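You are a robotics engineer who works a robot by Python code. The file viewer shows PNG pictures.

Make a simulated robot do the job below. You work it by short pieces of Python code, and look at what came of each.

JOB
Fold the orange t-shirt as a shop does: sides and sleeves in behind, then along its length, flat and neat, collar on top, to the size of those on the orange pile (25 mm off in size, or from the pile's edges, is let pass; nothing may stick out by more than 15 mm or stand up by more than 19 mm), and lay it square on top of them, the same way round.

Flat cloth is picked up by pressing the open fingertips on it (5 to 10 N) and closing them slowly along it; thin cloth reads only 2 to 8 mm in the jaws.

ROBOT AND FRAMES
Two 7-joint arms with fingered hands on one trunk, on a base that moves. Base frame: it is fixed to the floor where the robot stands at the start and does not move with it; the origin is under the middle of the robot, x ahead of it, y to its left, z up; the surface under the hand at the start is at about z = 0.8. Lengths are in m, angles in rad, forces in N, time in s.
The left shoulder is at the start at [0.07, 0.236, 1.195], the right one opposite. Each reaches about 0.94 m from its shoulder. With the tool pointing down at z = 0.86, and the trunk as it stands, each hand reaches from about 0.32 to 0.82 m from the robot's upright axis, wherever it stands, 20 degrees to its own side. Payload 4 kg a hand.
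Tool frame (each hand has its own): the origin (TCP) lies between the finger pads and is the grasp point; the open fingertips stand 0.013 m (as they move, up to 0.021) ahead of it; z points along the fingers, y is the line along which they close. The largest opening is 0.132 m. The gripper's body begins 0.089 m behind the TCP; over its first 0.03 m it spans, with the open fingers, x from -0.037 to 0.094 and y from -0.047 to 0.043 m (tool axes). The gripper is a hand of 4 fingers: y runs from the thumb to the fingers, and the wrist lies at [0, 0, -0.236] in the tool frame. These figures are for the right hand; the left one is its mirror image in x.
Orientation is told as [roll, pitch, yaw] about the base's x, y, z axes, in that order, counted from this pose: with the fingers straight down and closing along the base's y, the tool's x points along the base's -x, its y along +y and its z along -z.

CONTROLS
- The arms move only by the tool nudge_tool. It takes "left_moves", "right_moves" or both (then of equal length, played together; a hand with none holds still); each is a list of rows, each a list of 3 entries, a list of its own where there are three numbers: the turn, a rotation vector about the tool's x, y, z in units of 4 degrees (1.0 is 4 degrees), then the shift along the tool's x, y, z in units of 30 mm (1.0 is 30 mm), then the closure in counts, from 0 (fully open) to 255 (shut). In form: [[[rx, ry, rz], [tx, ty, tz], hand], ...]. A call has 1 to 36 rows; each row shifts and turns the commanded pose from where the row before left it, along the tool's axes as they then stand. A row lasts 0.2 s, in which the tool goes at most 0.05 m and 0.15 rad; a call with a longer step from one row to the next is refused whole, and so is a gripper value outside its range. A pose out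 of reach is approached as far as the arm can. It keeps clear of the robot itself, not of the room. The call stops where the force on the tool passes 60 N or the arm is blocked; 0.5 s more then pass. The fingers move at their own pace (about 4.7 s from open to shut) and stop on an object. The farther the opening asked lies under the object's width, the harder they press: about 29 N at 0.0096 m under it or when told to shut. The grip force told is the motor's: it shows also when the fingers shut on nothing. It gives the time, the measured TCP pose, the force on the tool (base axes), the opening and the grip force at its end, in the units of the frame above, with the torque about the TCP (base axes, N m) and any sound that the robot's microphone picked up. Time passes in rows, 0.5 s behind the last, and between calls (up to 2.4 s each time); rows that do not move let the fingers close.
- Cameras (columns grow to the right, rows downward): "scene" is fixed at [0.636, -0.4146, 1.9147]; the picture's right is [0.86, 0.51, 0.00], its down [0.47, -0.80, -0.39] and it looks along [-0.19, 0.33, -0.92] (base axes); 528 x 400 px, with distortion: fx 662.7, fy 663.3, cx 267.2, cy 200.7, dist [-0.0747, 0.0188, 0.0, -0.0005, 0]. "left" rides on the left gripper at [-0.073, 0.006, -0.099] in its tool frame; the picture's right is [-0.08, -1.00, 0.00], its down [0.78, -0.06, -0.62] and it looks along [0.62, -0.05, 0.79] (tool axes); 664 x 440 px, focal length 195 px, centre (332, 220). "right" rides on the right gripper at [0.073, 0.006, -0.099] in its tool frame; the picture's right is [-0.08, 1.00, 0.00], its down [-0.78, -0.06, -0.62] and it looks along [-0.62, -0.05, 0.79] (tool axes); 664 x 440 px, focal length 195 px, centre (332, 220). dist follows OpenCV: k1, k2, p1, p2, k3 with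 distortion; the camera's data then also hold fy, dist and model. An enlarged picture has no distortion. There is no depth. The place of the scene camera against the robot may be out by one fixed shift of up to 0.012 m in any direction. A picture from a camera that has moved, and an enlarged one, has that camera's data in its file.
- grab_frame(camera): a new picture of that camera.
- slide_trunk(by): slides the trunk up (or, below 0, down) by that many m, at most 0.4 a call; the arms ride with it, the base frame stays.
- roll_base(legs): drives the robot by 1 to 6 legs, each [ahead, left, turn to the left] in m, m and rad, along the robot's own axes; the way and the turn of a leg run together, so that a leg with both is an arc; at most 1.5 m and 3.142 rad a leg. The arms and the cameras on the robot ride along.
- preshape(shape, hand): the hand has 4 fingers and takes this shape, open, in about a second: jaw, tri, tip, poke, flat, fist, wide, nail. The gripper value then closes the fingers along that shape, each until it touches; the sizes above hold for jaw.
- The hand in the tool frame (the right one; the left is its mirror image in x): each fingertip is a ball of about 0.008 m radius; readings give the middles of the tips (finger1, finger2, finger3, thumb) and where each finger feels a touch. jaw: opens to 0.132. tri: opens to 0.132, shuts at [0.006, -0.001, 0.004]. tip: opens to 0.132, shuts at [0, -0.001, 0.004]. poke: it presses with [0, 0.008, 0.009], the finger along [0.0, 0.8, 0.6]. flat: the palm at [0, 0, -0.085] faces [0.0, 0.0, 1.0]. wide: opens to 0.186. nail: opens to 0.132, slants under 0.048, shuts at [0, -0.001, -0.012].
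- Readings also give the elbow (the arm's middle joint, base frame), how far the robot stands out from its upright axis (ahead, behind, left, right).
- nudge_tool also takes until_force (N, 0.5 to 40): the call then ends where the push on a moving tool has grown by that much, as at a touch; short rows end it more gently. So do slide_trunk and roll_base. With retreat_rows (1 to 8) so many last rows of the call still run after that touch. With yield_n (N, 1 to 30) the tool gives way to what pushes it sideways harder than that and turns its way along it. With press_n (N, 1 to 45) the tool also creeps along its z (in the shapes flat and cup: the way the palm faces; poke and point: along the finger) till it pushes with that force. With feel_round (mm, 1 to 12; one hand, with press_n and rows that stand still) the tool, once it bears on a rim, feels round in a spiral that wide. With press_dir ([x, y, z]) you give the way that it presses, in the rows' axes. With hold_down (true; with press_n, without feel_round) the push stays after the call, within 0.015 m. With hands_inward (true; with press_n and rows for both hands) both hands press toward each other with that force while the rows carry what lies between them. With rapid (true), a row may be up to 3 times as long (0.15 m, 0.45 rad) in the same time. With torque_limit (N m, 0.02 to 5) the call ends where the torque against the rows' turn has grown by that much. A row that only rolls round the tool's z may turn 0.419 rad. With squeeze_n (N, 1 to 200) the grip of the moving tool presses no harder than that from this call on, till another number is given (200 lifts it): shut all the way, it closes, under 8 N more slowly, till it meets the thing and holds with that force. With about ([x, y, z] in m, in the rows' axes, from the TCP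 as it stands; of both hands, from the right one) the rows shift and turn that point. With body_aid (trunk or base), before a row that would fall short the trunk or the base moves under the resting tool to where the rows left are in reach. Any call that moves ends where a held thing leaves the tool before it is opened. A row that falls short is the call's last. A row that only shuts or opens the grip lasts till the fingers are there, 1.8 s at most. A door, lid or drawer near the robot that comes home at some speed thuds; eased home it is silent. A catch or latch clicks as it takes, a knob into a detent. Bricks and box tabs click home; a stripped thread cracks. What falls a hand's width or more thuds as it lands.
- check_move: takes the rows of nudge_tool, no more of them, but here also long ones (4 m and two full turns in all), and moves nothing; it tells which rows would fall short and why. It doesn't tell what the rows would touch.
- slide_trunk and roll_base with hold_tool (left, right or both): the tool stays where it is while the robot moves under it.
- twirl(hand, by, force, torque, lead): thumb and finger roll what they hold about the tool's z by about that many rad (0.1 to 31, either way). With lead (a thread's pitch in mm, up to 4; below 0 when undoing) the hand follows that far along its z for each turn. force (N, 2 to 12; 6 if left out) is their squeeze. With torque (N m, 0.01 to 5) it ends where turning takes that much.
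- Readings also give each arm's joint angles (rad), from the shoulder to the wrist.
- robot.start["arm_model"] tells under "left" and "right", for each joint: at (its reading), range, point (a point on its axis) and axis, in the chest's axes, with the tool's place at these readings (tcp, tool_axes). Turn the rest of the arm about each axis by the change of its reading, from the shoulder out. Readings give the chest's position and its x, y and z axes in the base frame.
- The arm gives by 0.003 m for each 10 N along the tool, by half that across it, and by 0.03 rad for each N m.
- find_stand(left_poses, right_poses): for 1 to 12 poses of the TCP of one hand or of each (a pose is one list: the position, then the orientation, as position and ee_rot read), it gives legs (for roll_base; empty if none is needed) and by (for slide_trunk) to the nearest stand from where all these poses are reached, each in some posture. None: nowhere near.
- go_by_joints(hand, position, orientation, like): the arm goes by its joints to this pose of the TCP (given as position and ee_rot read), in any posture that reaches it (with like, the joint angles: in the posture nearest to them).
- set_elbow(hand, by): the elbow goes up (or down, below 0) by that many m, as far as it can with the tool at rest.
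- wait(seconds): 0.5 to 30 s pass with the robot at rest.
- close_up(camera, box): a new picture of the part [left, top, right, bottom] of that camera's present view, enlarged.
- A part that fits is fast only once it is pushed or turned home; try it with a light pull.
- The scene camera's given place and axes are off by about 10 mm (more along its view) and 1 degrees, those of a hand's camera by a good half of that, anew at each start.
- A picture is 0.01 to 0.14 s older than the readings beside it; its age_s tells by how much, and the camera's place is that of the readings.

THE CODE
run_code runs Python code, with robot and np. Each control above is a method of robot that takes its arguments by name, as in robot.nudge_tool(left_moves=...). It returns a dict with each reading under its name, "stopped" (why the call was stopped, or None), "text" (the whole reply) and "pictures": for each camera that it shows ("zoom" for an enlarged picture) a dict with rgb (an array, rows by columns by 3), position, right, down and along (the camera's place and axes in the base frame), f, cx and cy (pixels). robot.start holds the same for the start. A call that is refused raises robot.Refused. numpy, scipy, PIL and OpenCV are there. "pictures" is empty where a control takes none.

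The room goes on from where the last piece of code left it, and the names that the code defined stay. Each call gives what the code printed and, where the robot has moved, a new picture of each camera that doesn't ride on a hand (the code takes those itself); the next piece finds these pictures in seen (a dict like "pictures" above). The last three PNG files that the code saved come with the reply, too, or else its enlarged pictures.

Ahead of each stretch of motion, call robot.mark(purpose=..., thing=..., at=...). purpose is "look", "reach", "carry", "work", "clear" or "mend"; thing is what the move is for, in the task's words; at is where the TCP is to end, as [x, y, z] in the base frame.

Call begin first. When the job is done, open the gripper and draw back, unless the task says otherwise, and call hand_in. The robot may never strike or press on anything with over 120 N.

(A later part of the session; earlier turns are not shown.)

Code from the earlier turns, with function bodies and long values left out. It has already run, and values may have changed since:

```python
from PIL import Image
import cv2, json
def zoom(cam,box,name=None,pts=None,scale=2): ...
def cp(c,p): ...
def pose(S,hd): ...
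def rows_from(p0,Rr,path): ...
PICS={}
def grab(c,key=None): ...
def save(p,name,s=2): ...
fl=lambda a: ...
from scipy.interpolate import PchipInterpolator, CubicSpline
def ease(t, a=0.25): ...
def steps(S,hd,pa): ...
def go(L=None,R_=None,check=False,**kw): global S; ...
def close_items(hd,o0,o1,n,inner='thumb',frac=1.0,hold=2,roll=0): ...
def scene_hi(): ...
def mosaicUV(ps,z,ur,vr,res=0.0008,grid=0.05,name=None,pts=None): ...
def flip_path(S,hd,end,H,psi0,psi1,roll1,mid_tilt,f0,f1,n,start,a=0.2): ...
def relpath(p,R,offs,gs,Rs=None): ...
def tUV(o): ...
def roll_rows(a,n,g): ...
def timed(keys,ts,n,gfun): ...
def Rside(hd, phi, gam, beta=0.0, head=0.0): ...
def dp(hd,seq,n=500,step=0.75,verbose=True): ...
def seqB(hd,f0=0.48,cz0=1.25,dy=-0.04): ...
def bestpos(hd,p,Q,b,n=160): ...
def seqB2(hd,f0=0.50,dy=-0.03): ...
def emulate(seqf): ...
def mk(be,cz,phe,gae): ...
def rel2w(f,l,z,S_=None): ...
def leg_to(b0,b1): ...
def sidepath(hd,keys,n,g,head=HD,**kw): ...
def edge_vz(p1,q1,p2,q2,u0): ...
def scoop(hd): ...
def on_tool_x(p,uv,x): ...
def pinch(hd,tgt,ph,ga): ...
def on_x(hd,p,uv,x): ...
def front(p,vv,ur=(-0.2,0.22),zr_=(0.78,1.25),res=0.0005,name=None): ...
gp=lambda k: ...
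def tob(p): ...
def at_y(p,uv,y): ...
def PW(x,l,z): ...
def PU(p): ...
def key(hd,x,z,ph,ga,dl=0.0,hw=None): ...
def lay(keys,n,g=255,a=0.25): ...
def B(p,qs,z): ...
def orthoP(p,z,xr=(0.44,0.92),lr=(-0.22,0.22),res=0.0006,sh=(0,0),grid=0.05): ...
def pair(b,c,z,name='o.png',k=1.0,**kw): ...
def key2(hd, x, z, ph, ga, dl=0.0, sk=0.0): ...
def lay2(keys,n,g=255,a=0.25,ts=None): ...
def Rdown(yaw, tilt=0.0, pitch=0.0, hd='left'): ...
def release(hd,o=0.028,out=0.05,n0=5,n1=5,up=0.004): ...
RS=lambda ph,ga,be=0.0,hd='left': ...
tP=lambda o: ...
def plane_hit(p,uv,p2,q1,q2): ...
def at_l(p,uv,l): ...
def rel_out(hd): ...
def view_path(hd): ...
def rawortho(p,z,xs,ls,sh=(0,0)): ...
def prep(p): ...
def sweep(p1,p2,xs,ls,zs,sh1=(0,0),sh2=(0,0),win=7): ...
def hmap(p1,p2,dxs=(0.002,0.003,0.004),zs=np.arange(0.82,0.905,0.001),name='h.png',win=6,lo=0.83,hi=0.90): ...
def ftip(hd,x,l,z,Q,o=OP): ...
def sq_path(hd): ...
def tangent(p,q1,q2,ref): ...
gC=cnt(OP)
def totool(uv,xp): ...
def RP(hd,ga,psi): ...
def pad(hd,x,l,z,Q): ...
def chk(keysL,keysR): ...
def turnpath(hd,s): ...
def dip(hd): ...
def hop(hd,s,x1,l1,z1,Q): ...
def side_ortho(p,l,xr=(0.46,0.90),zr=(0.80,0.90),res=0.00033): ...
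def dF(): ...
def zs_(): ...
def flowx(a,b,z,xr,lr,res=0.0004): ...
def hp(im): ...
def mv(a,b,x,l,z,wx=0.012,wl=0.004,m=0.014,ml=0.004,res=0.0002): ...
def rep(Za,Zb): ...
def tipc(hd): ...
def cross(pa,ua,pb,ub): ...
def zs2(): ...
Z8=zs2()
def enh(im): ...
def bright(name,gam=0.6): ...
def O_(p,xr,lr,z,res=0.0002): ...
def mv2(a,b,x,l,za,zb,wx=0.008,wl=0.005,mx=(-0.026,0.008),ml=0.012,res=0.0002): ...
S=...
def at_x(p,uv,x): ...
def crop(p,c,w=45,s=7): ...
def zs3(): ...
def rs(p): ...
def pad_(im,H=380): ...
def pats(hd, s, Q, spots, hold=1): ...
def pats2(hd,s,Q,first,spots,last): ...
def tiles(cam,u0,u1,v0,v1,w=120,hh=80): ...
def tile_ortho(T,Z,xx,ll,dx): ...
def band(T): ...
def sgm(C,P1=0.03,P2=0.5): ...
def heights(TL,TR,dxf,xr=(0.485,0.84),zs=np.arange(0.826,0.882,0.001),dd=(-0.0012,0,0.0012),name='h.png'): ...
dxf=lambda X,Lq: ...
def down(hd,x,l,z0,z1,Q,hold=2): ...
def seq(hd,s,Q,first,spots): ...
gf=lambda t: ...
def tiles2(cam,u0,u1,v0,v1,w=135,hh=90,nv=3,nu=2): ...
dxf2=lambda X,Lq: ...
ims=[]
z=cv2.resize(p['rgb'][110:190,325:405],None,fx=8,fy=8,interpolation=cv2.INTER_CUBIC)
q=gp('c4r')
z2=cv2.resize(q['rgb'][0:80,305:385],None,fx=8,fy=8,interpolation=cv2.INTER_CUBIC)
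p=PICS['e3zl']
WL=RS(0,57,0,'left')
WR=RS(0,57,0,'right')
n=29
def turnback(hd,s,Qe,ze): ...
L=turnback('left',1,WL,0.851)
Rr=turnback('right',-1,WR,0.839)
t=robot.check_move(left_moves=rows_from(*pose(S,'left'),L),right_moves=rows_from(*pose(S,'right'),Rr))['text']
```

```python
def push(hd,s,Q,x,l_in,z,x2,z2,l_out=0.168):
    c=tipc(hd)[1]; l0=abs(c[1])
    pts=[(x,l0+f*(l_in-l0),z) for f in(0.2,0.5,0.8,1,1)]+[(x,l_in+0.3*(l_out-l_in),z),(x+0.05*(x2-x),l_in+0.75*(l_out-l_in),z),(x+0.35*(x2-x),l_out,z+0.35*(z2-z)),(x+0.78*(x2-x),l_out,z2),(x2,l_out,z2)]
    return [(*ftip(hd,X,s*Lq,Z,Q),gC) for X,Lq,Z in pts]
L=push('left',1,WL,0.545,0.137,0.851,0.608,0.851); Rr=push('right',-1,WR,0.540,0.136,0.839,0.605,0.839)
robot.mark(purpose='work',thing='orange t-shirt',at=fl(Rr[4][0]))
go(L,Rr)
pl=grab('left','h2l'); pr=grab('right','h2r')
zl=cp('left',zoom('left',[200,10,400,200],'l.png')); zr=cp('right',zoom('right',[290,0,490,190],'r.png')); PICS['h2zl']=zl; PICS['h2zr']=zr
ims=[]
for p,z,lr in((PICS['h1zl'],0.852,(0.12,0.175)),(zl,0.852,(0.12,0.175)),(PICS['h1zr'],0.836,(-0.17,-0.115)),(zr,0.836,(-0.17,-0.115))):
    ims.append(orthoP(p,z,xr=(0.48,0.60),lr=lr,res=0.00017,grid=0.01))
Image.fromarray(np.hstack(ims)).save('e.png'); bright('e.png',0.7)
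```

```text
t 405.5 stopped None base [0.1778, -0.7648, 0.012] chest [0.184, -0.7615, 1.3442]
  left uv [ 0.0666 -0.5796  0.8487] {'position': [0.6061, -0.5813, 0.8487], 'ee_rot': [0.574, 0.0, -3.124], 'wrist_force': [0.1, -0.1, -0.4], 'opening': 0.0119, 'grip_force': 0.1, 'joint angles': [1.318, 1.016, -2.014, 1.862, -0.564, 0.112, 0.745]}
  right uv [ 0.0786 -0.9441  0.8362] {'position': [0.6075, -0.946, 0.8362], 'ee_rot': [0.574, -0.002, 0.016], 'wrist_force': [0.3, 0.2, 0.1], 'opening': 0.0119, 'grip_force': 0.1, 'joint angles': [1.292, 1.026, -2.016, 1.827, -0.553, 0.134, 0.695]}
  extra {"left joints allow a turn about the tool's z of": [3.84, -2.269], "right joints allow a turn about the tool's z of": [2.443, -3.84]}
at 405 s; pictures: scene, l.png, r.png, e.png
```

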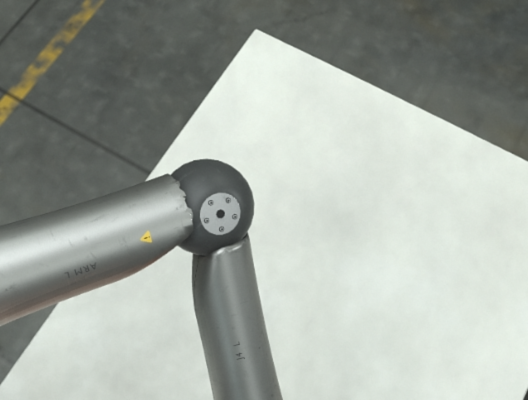

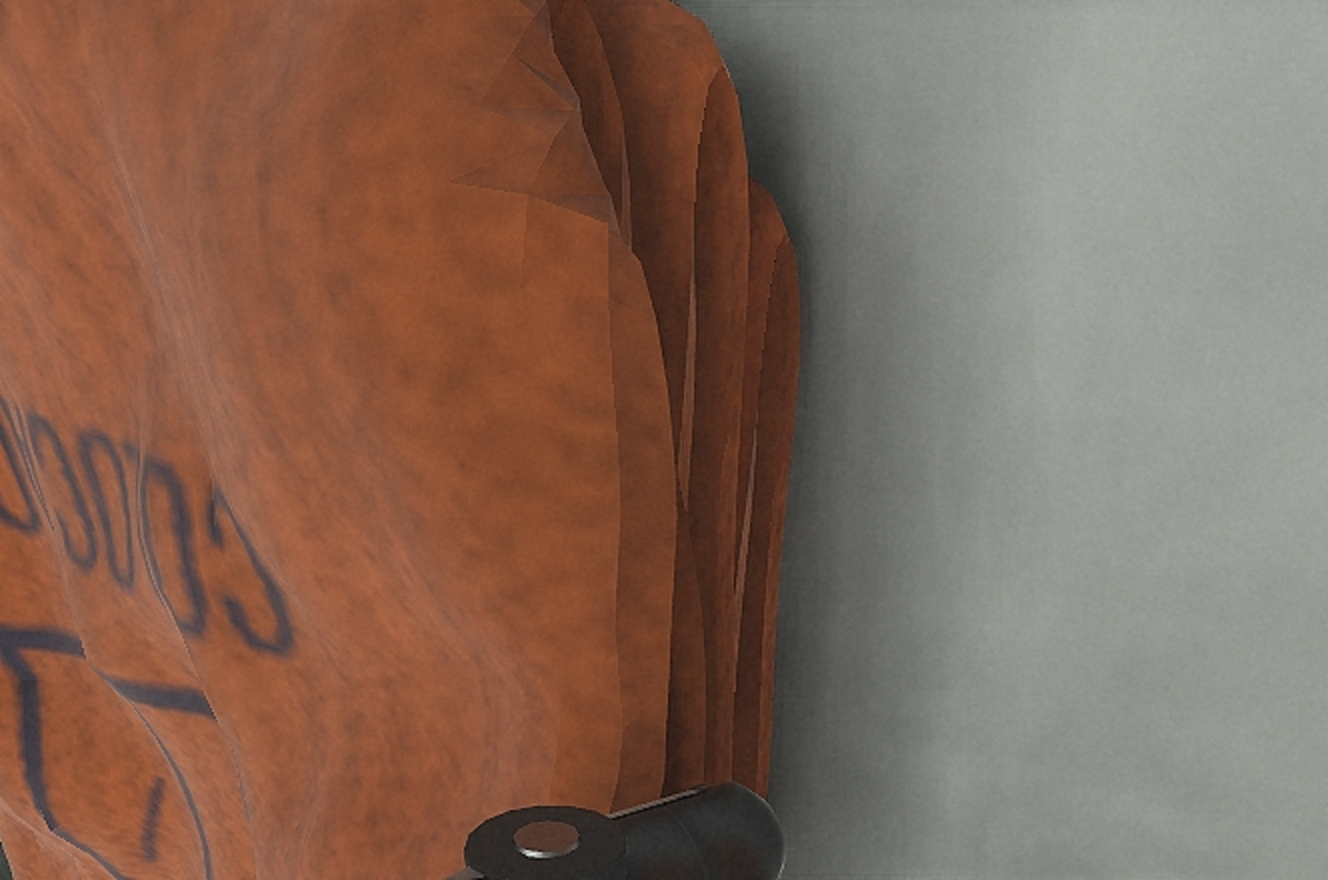

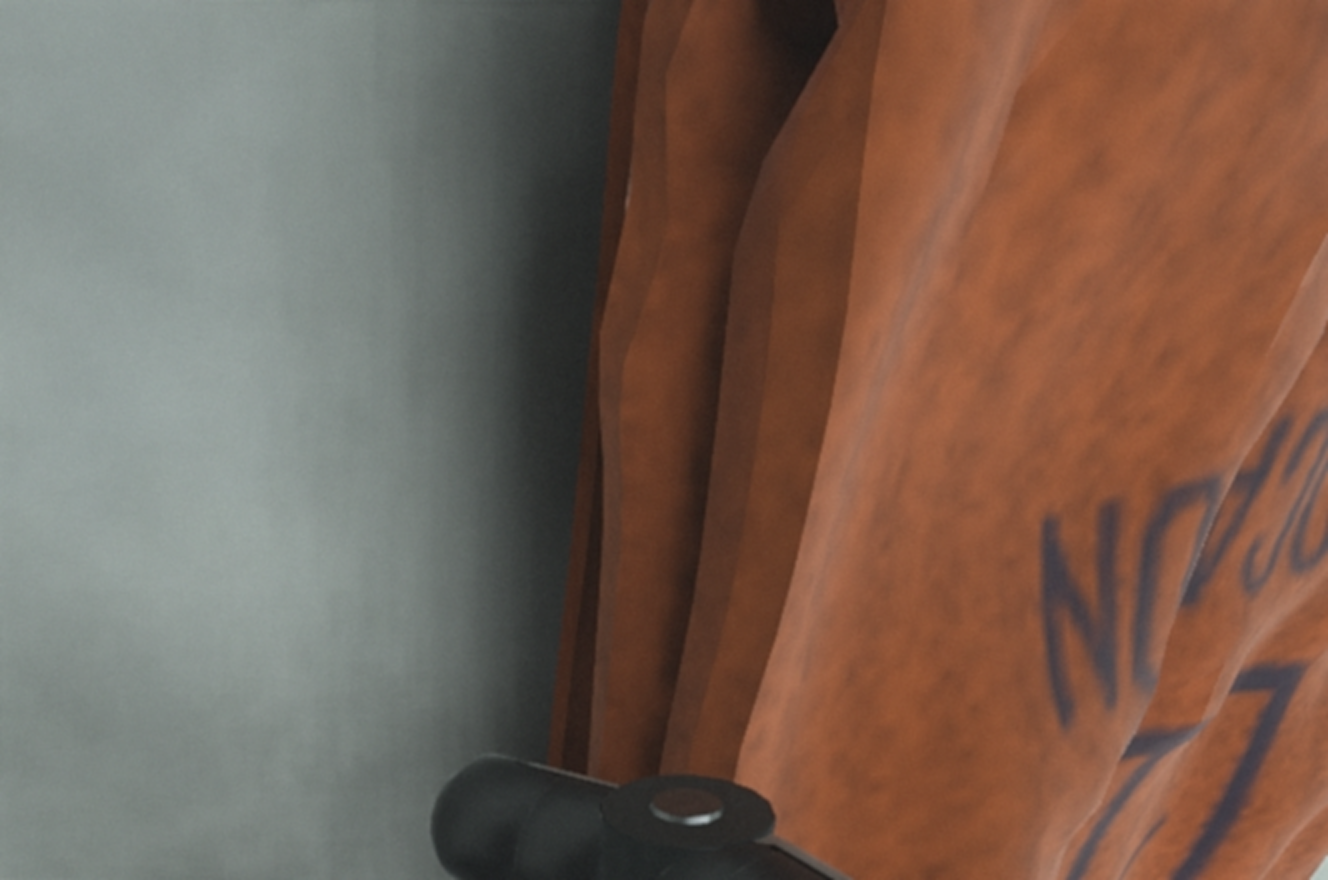

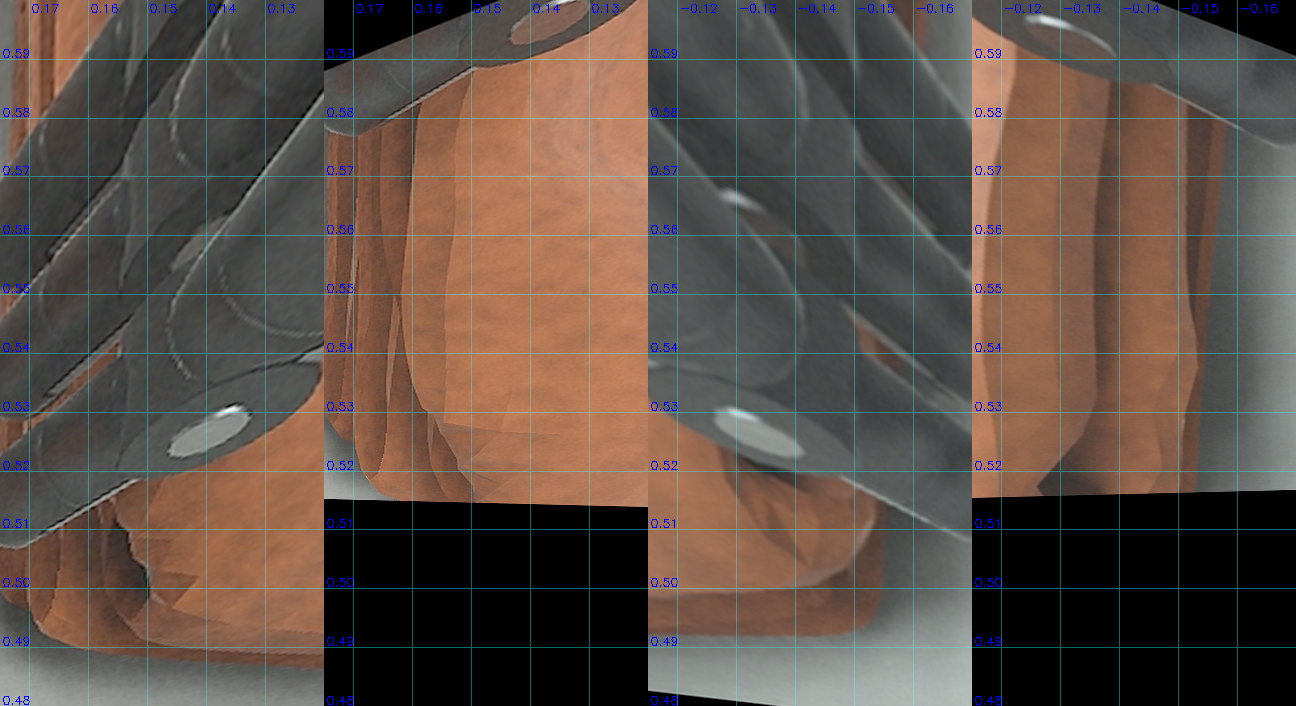

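```python
TDL=RS(0,88,0,'left')
kl=[pose(S,'left'),ftip('left',0.59,0.150,0.888,RS(0,68,0,'left')),ftip('left',0.558,0.098,0.886,TDL)]
L=timed(kl,[0,0.45,1],7,lambda t:gC)
L+=[(*ftip('left',0.558,l,z,TDL),gC) for l,z in((0.098,0.868),(0.098,0.852),(0.097,0.845),(0.094,0.844),(0.089,0.844),(0.084,0.844),(0.081,0.844),(0.081,0.844))]
c=tipc('right')[1]
Rr=[(*ftip('right',0.605,-l,z,WR),gC) for l,z in[(0.168,0.835),(0.166,0.830),(0.162,0.828),(0.156,0.828),(0.150,0.828),(0.144,0.828),(0.139,0.828),(0.135,0.828)]+[(0.134,0.828)]*7]
F0={hd:np.array(S[hd+'_wrist_force']) for hd in('left','right')}
robot.mark(purpose='work',thing='orange t-shirt',at=fl(L[-1][0]))
go(L,Rr); print(tipc('left'),tipc('right')); dF()
pl=grab('left','h3l'); pr=grab('right','h3r'); save(pl,'l.png'); save(pr,'r.png')
```

```text
t 408.8 stopped None base [0.1778, -0.7648, 0.012] chest [0.1841, -0.7624, 1.3455]
  left uv [ 0.019  -0.6694  0.8488] {'position': [0.5559, -0.6697, 0.8488], 'ee_rot': [0.032, 0.003, -3.133], 'wrist_force': [0.1, 1.0, 0.7], 'opening': 0.0128, 'grip_force': 0.1, 'joint angles': [1.422, 0.426, -2.035, 1.981, -1.098, -0.332, 1.503]}
  right uv [ 0.0768 -0.9113  0.8242] {'position': [0.6067, -0.9131, 0.8242], 'ee_rot': [0.574, 0.0, 0.01], 'wrist_force': [0.7, -0.4, 0.5], 'opening': 0.0113, 'grip_force': 0.0, 'joint angles': [1.258, 0.946, -2.016, 1.817, -0.517, 0.08, 0.745]}
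  extra {"left joints allow a turn about the tool's z of": [4.712, -1.571], "right joints allow a turn about the tool's z of": [2.443, -3.84]}
[[0.5351 0.0813 0.8444]
 [0.5573 0.0809 0.844 ]
 [0.5802 0.082  0.8441]
 [0.5572 0.1109 0.8445]] [[ 0.5821 -0.1334  0.8272]
 [ 0.605  -0.1343  0.8281]
 [ 0.6273 -0.1342  0.8276]
 [ 0.6049 -0.1602  0.8133]]
dip [0.5569 0.0643 0.8618] [ 0.6048 -0.1296  0.8511] dF [array([0. , 1.1, 1.1]), array([ 0.4, -0.6,  0.4])]
at 410 s; pictures: scene, l.png, r.png
```

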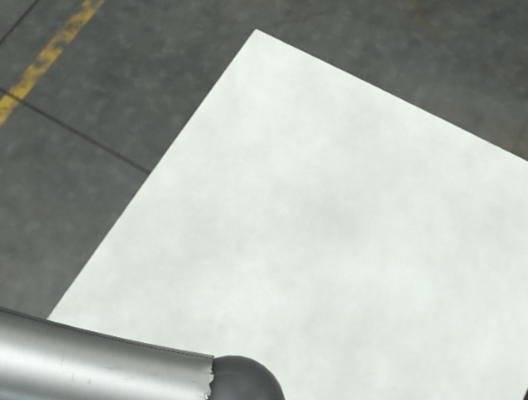

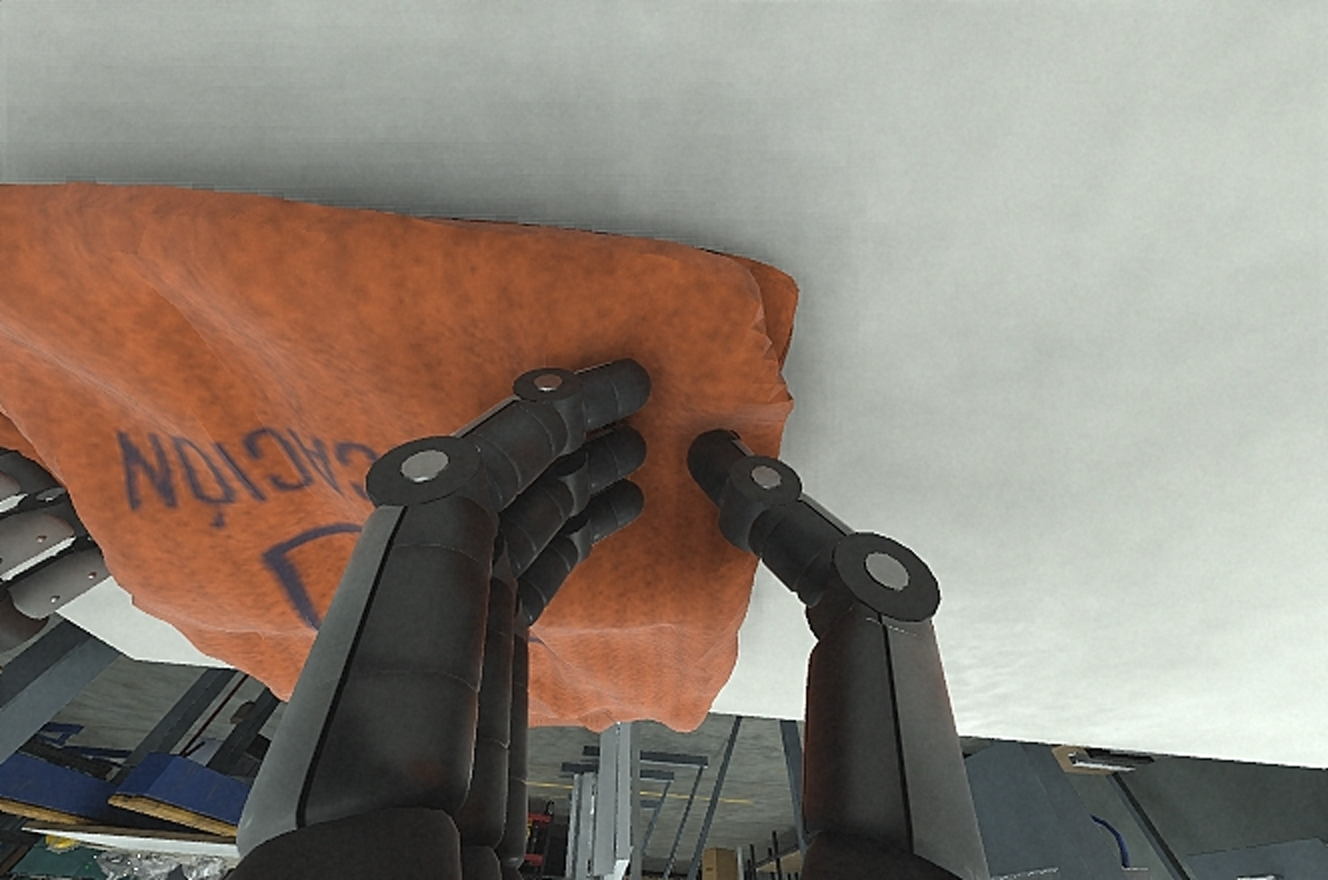

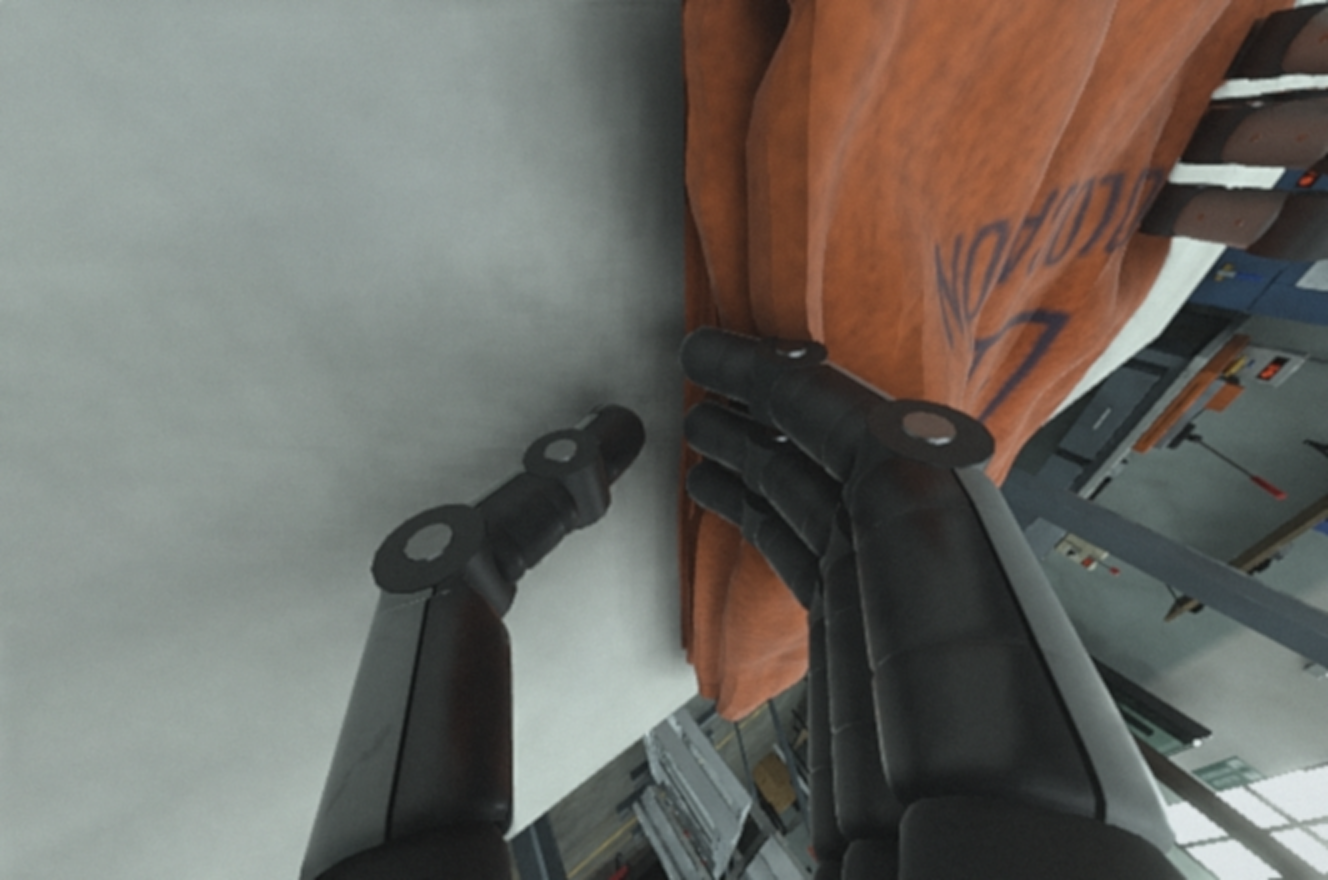

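```python
print(PU(pl['position']))
for z in(0.825,0.84,0.85,0.86): print(z,B(pl,[(798,290),(793,405),(783,450),(757,560),(737,640),(735,675),(760,290)],z))
zl=cp('left',zoom('left',[320,110,440,370],'l.png'))
```

```text
[0.478  0.0911 0.9395]
0.825 [(0.511, 0.128), (0.549, 0.136), (0.569, 0.138), (0.638, 0.143), (0.721, 0.148), (0.772, 0.155), (0.511, 0.117)]
0.84 [(0.506, 0.123), (0.539, 0.13), (0.557, 0.132), (0.617, 0.136), (0.689, 0.14), (0.733, 0.147), (0.507, 0.113)]
0.85 [(0.503, 0.12), (0.533, 0.126), (0.549, 0.128), (0.603, 0.131), (0.668, 0.135), (0.708, 0.141), (0.504, 0.111)]
0.86 [(0.501, 0.116), (0.527, 0.123), (0.541, 0.124), (0.589, 0.127), (0.646, 0.13), (0.682, 0.136), (0.501, 0.109)]
at 413 s; pictures: l.png
```

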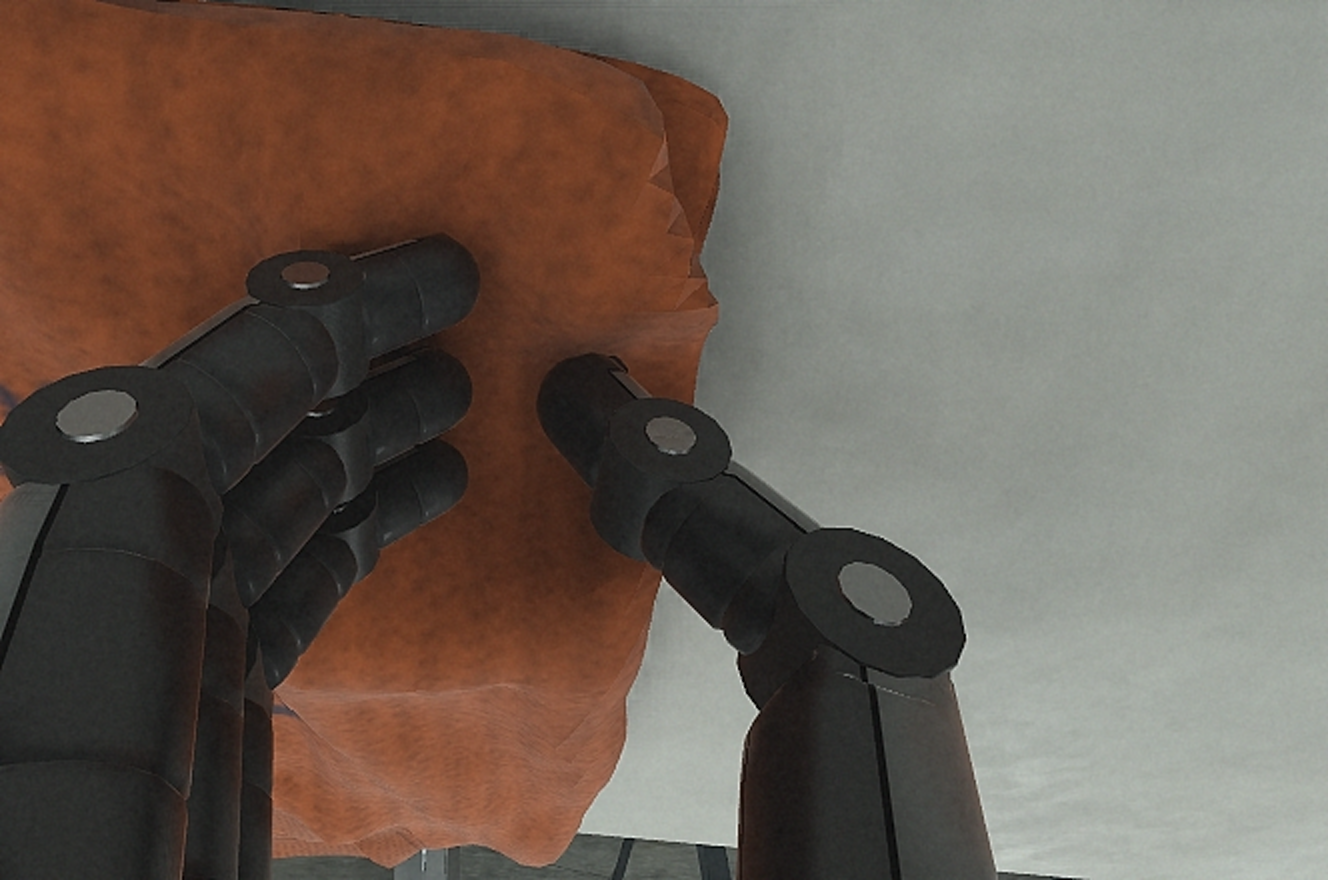

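```python
L=[(*ftip('left',x,l,z,TDL),gC) for x,l,z in((0.558,0.081,0.850),(0.558,0.081,0.862),(0.560,0.083,0.876),(0.572,0.092,0.886),(0.592,0.104,0.890),(0.612,0.112,0.890),(0.622,0.115,0.890))]
Rr=[(*ftip('right',x,-l,z,WR),gC) for x,l,z in((0.605,0.139,0.828),(0.605,0.150,0.828),(0.607,0.161,0.828),(0.620,0.167,0.828),(0.640,0.168,0.828),(0.660,0.168,0.828),(0.668,0.168,0.828))]
robot.mark(purpose='reach',thing='orange t-shirt',at=fl(L[-1][0]))
go(L,Rr)
pl=grab('left','h4l'); pr=grab('right','h4r'); save(pl,'l.png'); save(pr,'r.png'); print(PU(pl['position']),PU(pr['position']))
ims=[orthoP(pl,0.84,xr=(0.48,0.68),lr=(0.08,0.17),res=0.00025,grid=0.01),orthoP(gp('g2l'),0.84,xr=(0.48,0.68),lr=(0.08,0.17),res=0.00025,grid=0.01)]
for k in('h2r','h4r'): ims.append(orthoP(gp(k),0.836,xr=(0.48,0.68),lr=(-0.18,-0.11),res=0.00025,grid=0.01))
Image.fromarray(np.hstack(ims)).save('e.png'); bright('e.png',0.7)
```

```text
t 415.6 stopped None base [0.1778, -0.7648, 0.012] chest [0.1845, -0.7623, 1.3452]
  left uv [ 0.0828 -0.632   0.8937] {'position': [0.6208, -0.6341, 0.8937], 'ee_rot': [0.037, -0.005, -3.131], 'wrist_force': [0.0, -0.2, -0.2], 'opening': 0.0125, 'grip_force': 0.0, 'joint angles': [1.539, 0.529, -1.991, 1.911, -1.131, -0.155, 1.347]}
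  right uv [ 0.1415 -0.9418  0.8249] {'position': [0.6705, -0.9455, 0.8249], 'ee_rot': [0.576, 0.002, 0.012], 'wrist_force': [0.7, 0.2, 0.3], 'opening': 0.0119, 'grip_force': 0.0, 'joint angles': [1.285, 0.894, -1.979, 1.593, -0.579, 0.26, 0.688]}
  extra {"left joints allow a turn about the tool's z of": [4.538, -1.745], "right joints allow a turn about the tool's z of": [2.443, -3.84]}
[0.544  0.1266 0.9853] [ 0.5955 -0.2278  0.9044]
at 416 s; pictures: scene, l.png, r.png, e.png
```

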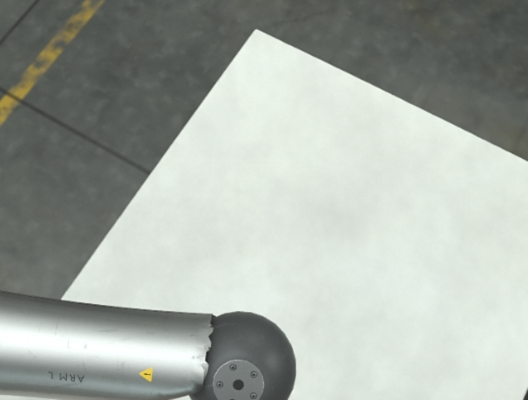

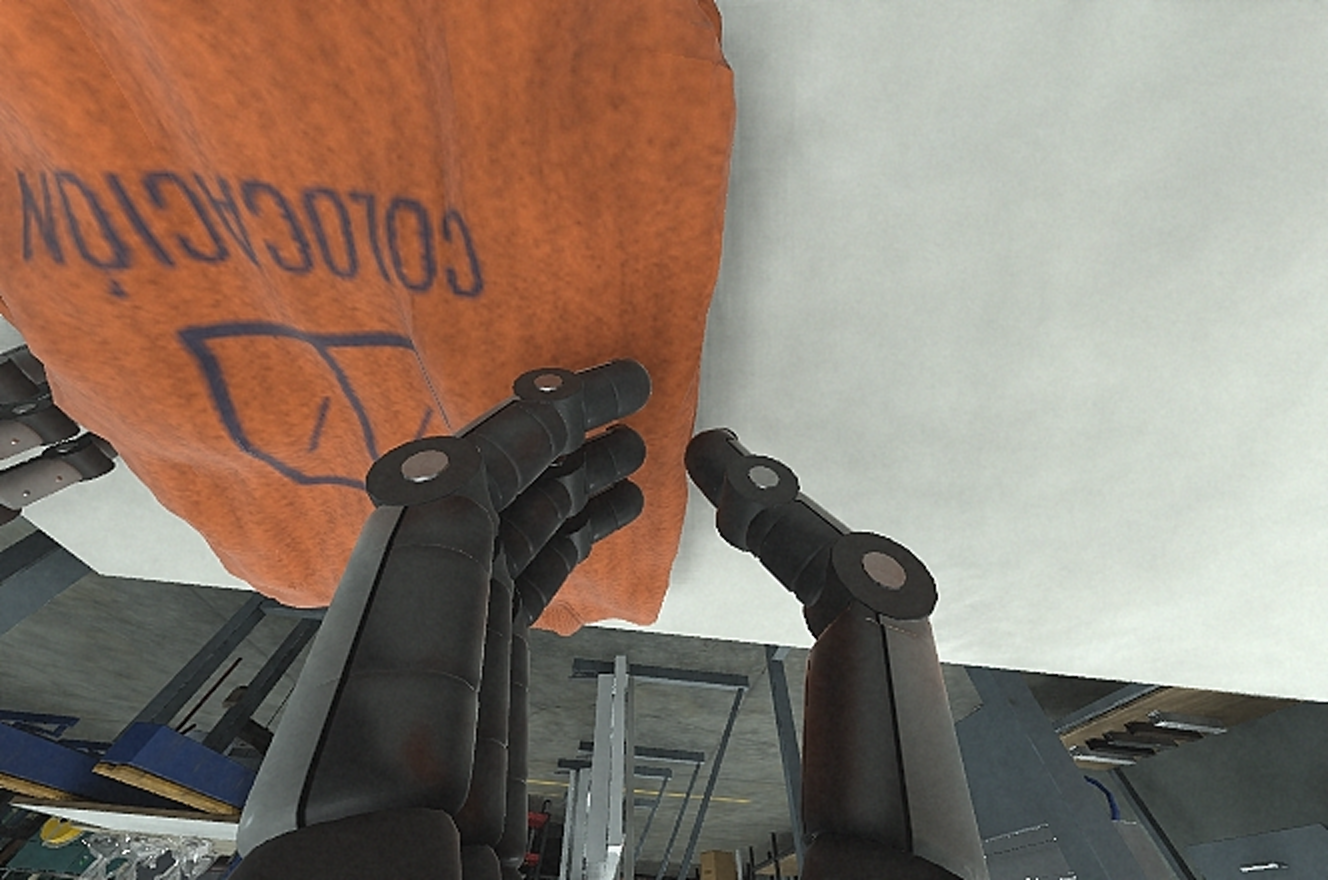

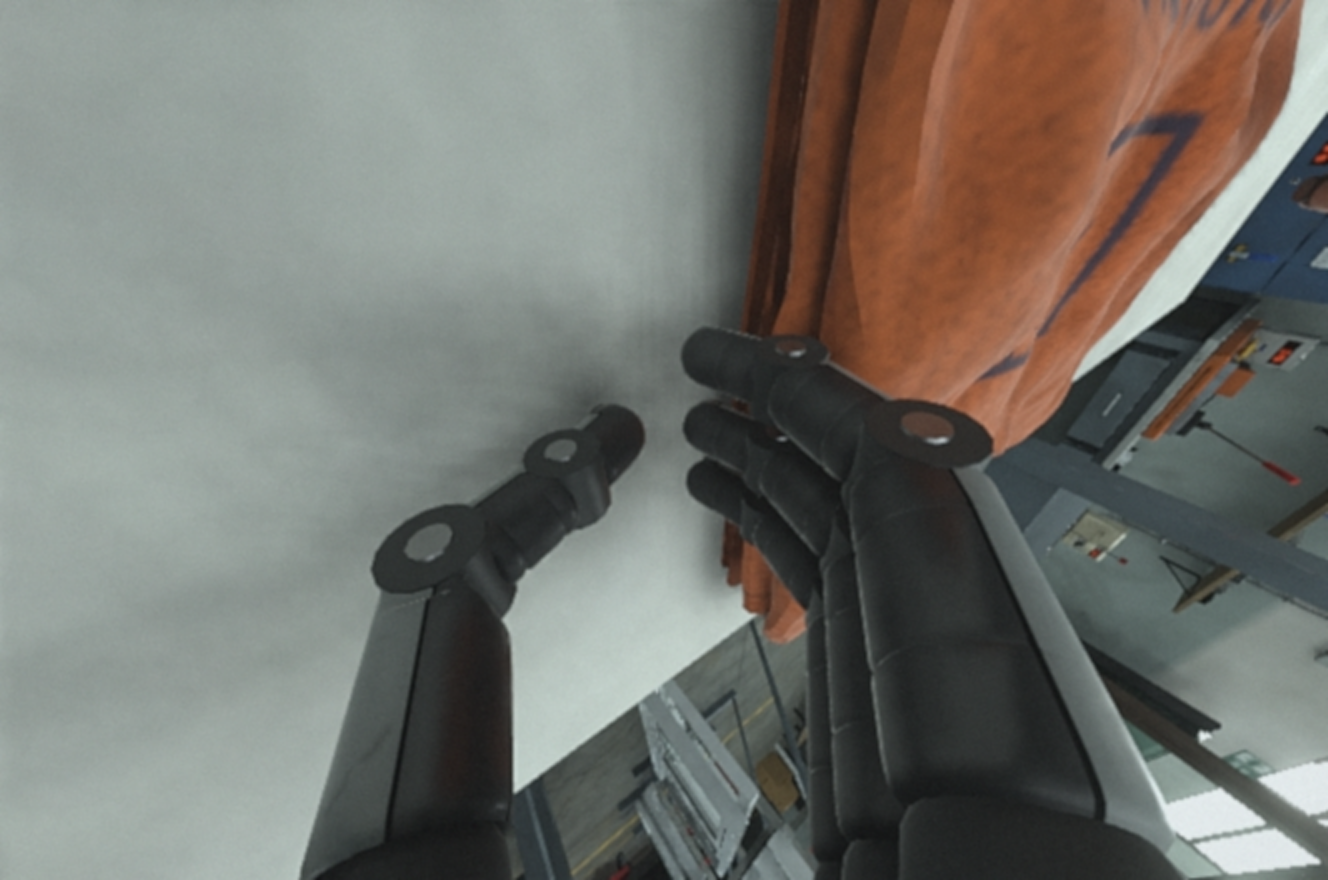

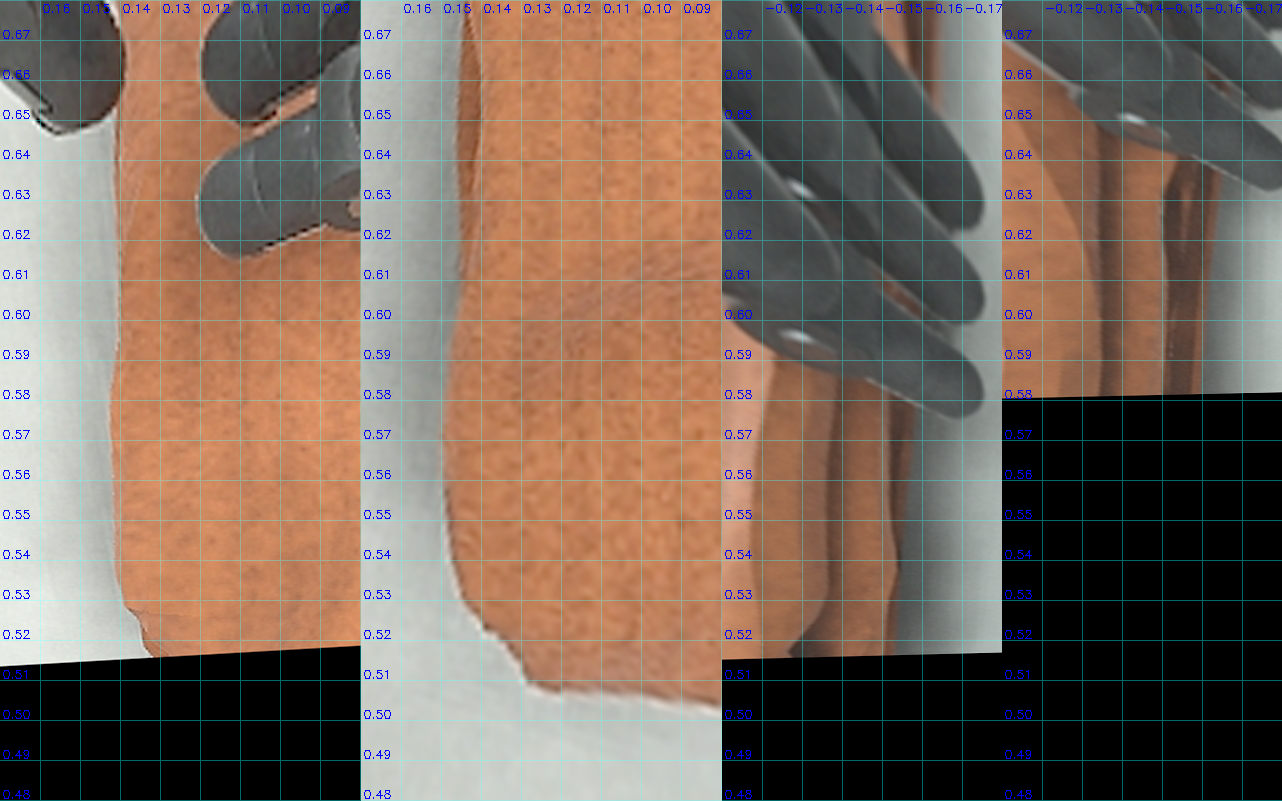

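```python
import inspect
print(tipc('left'), tipc('right'))
```

```text
[[0.6004 0.1159 0.8895]
 [0.6226 0.1157 0.889 ]
 [0.6455 0.1168 0.8889]
 [0.6221 0.1441 0.8888]] [[ 0.6451 -0.1684  0.829 ]
 [ 0.6684 -0.1675  0.8288]
 [ 0.6912 -0.1677  0.8285]
 [ 0.6683 -0.1934  0.8139]]
at 416 s; pictures: none, as the robot has not moved
```

```python
pl=grab('left','w1l'); pr=grab('right','w1r')
Image.fromarray(np.vstack([cv2.resize(pl['rgb'],None,fx=2,fy=2,interpolation=cv2.INTER_CUBIC),cv2.resize(pr['rgb'],None,fx=2,fy=2,interpolation=cv2.INTER_CUBIC)])).save('a.png'); bright('a.png',0.8)
```

```text
at 416 s; pictures: a.png
```

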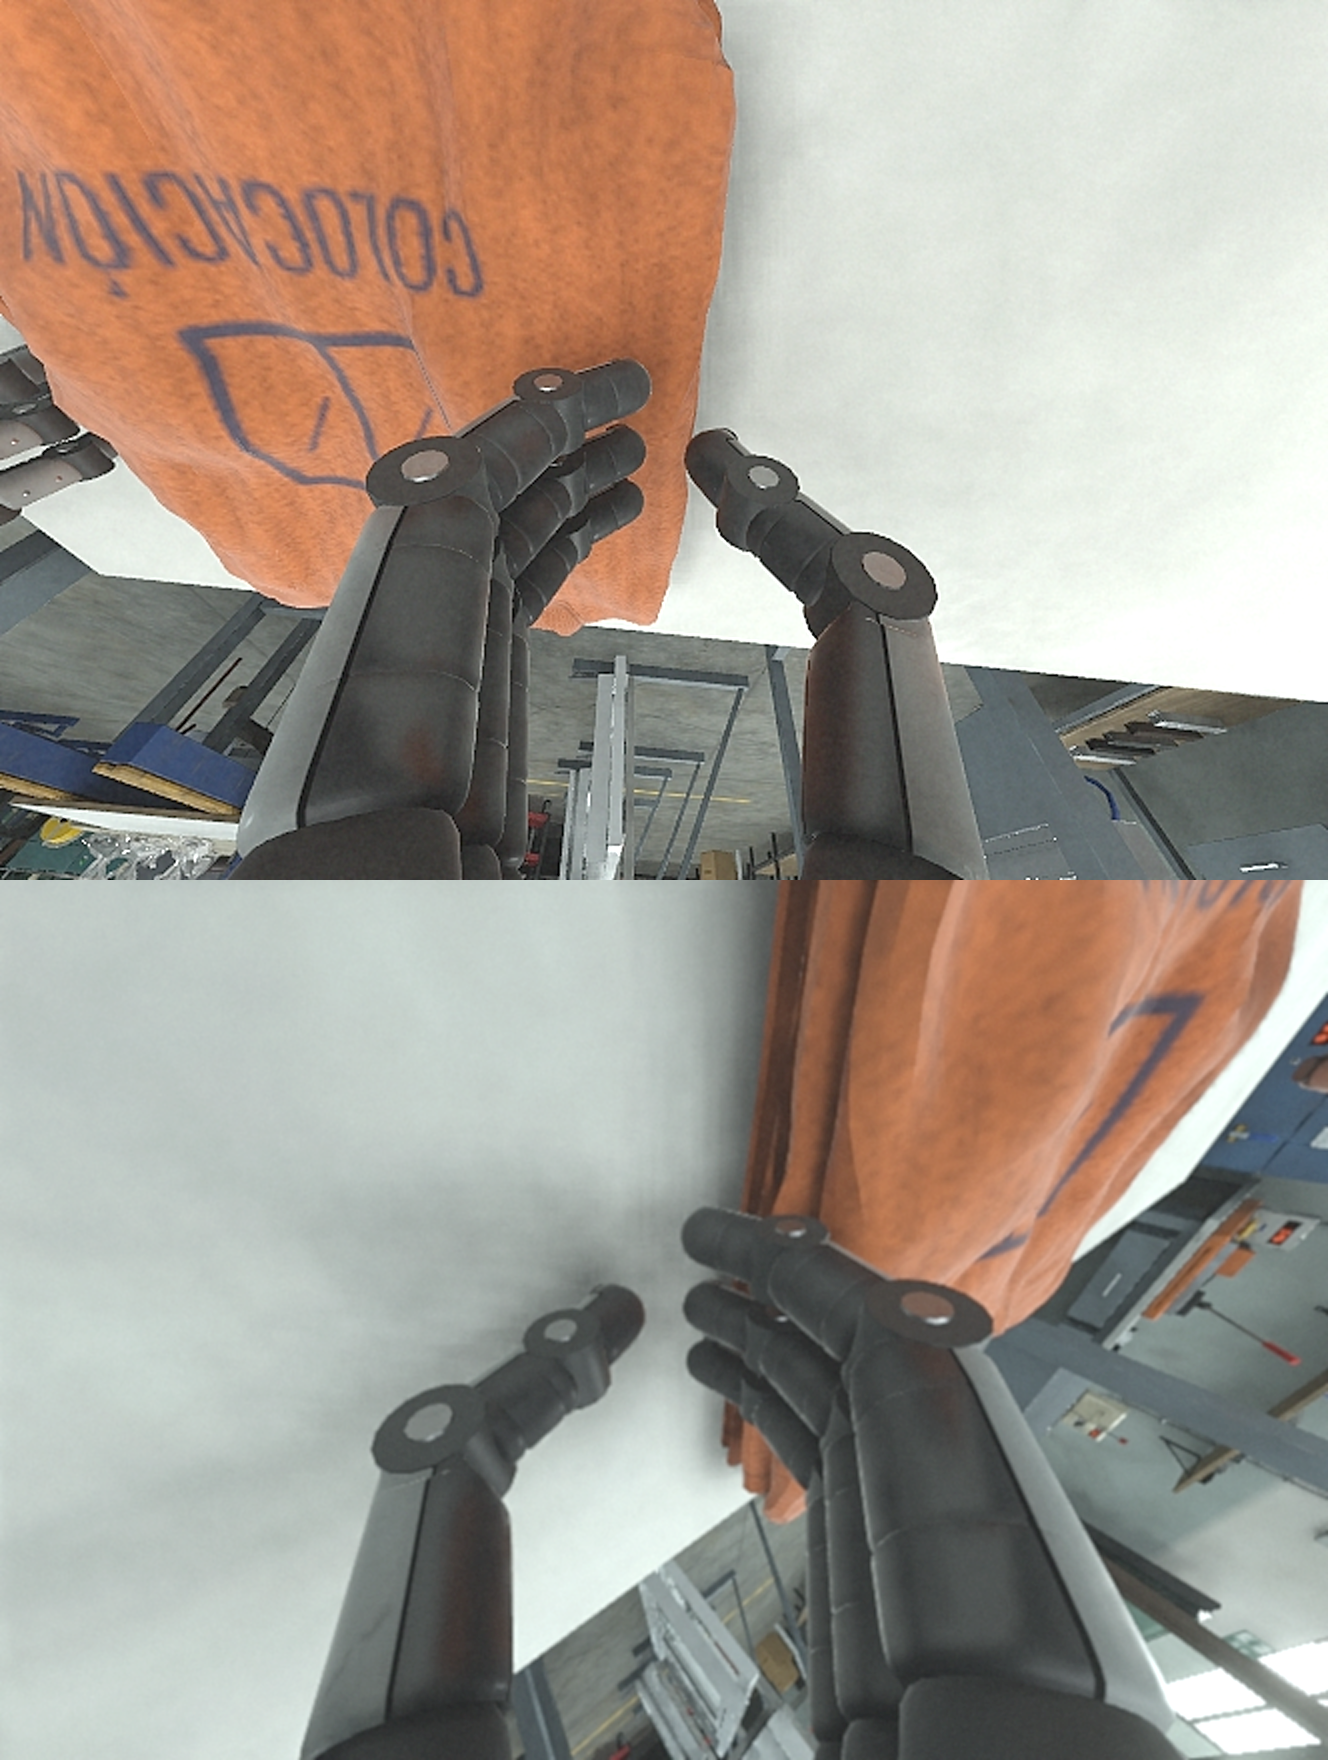

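```python
P=push('right',-1,WR,0.668,0.134,0.828,0.73,0.826)
robot.mark(purpose='work',thing='orange t-shirt, right edge',at=[float(v) for v in P[-1][0]])
go(None,P)
print(tipc('right'))
pl=grab('left','w2l'); pr=grab('right','w2r')
Image.fromarray(np.vstack([cv2.resize(pl['rgb'],None,fx=2,fy=2,interpolation=cv2.INTER_CUBIC),cv2.resize(pr['rgb'],None,fx=2,fy=2,interpolation=cv2.INTER_CUBIC)])).save('a.png'); bright('a.png',0.8)
```

```text
t 418.1 stopped None base [0.1778, -0.7648, 0.012] chest [0.1847, -0.7621, 1.3445]
  left uv [ 0.0827 -0.6325  0.894 ] {'position': [0.6206, -0.6346, 0.894], 'ee_rot': [0.035, -0.005, -3.132], 'wrist_force': [-0.3, -0.1, 0.2], 'opening': 0.0125, 'grip_force': 0.1, 'joint angles': [1.541, 0.529, -1.99, 1.915, -1.133, -0.157, 1.353]}
  right uv [ 0.2038 -0.9399  0.8221] {'position': [0.7328, -0.9454, 0.8221], 'ee_rot': [0.574, 0.002, 0.012], 'wrist_force': [0.7, 0.3, -0.2], 'opening': 0.0119, 'grip_force': 0.0, 'joint angles': [1.316, 0.749, -2.002, 1.349, -0.588, 0.403, 0.684]}
  extra {"right joints allow a turn about the tool's z of": [2.618, -4.014]}
[[ 0.7073 -0.1691  0.8262]
 [ 0.7306 -0.1682  0.826 ]
 [ 0.7534 -0.1684  0.8257]
 [ 0.7306 -0.1941  0.8112]]
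at 418 s; pictures: scene, a.png
```

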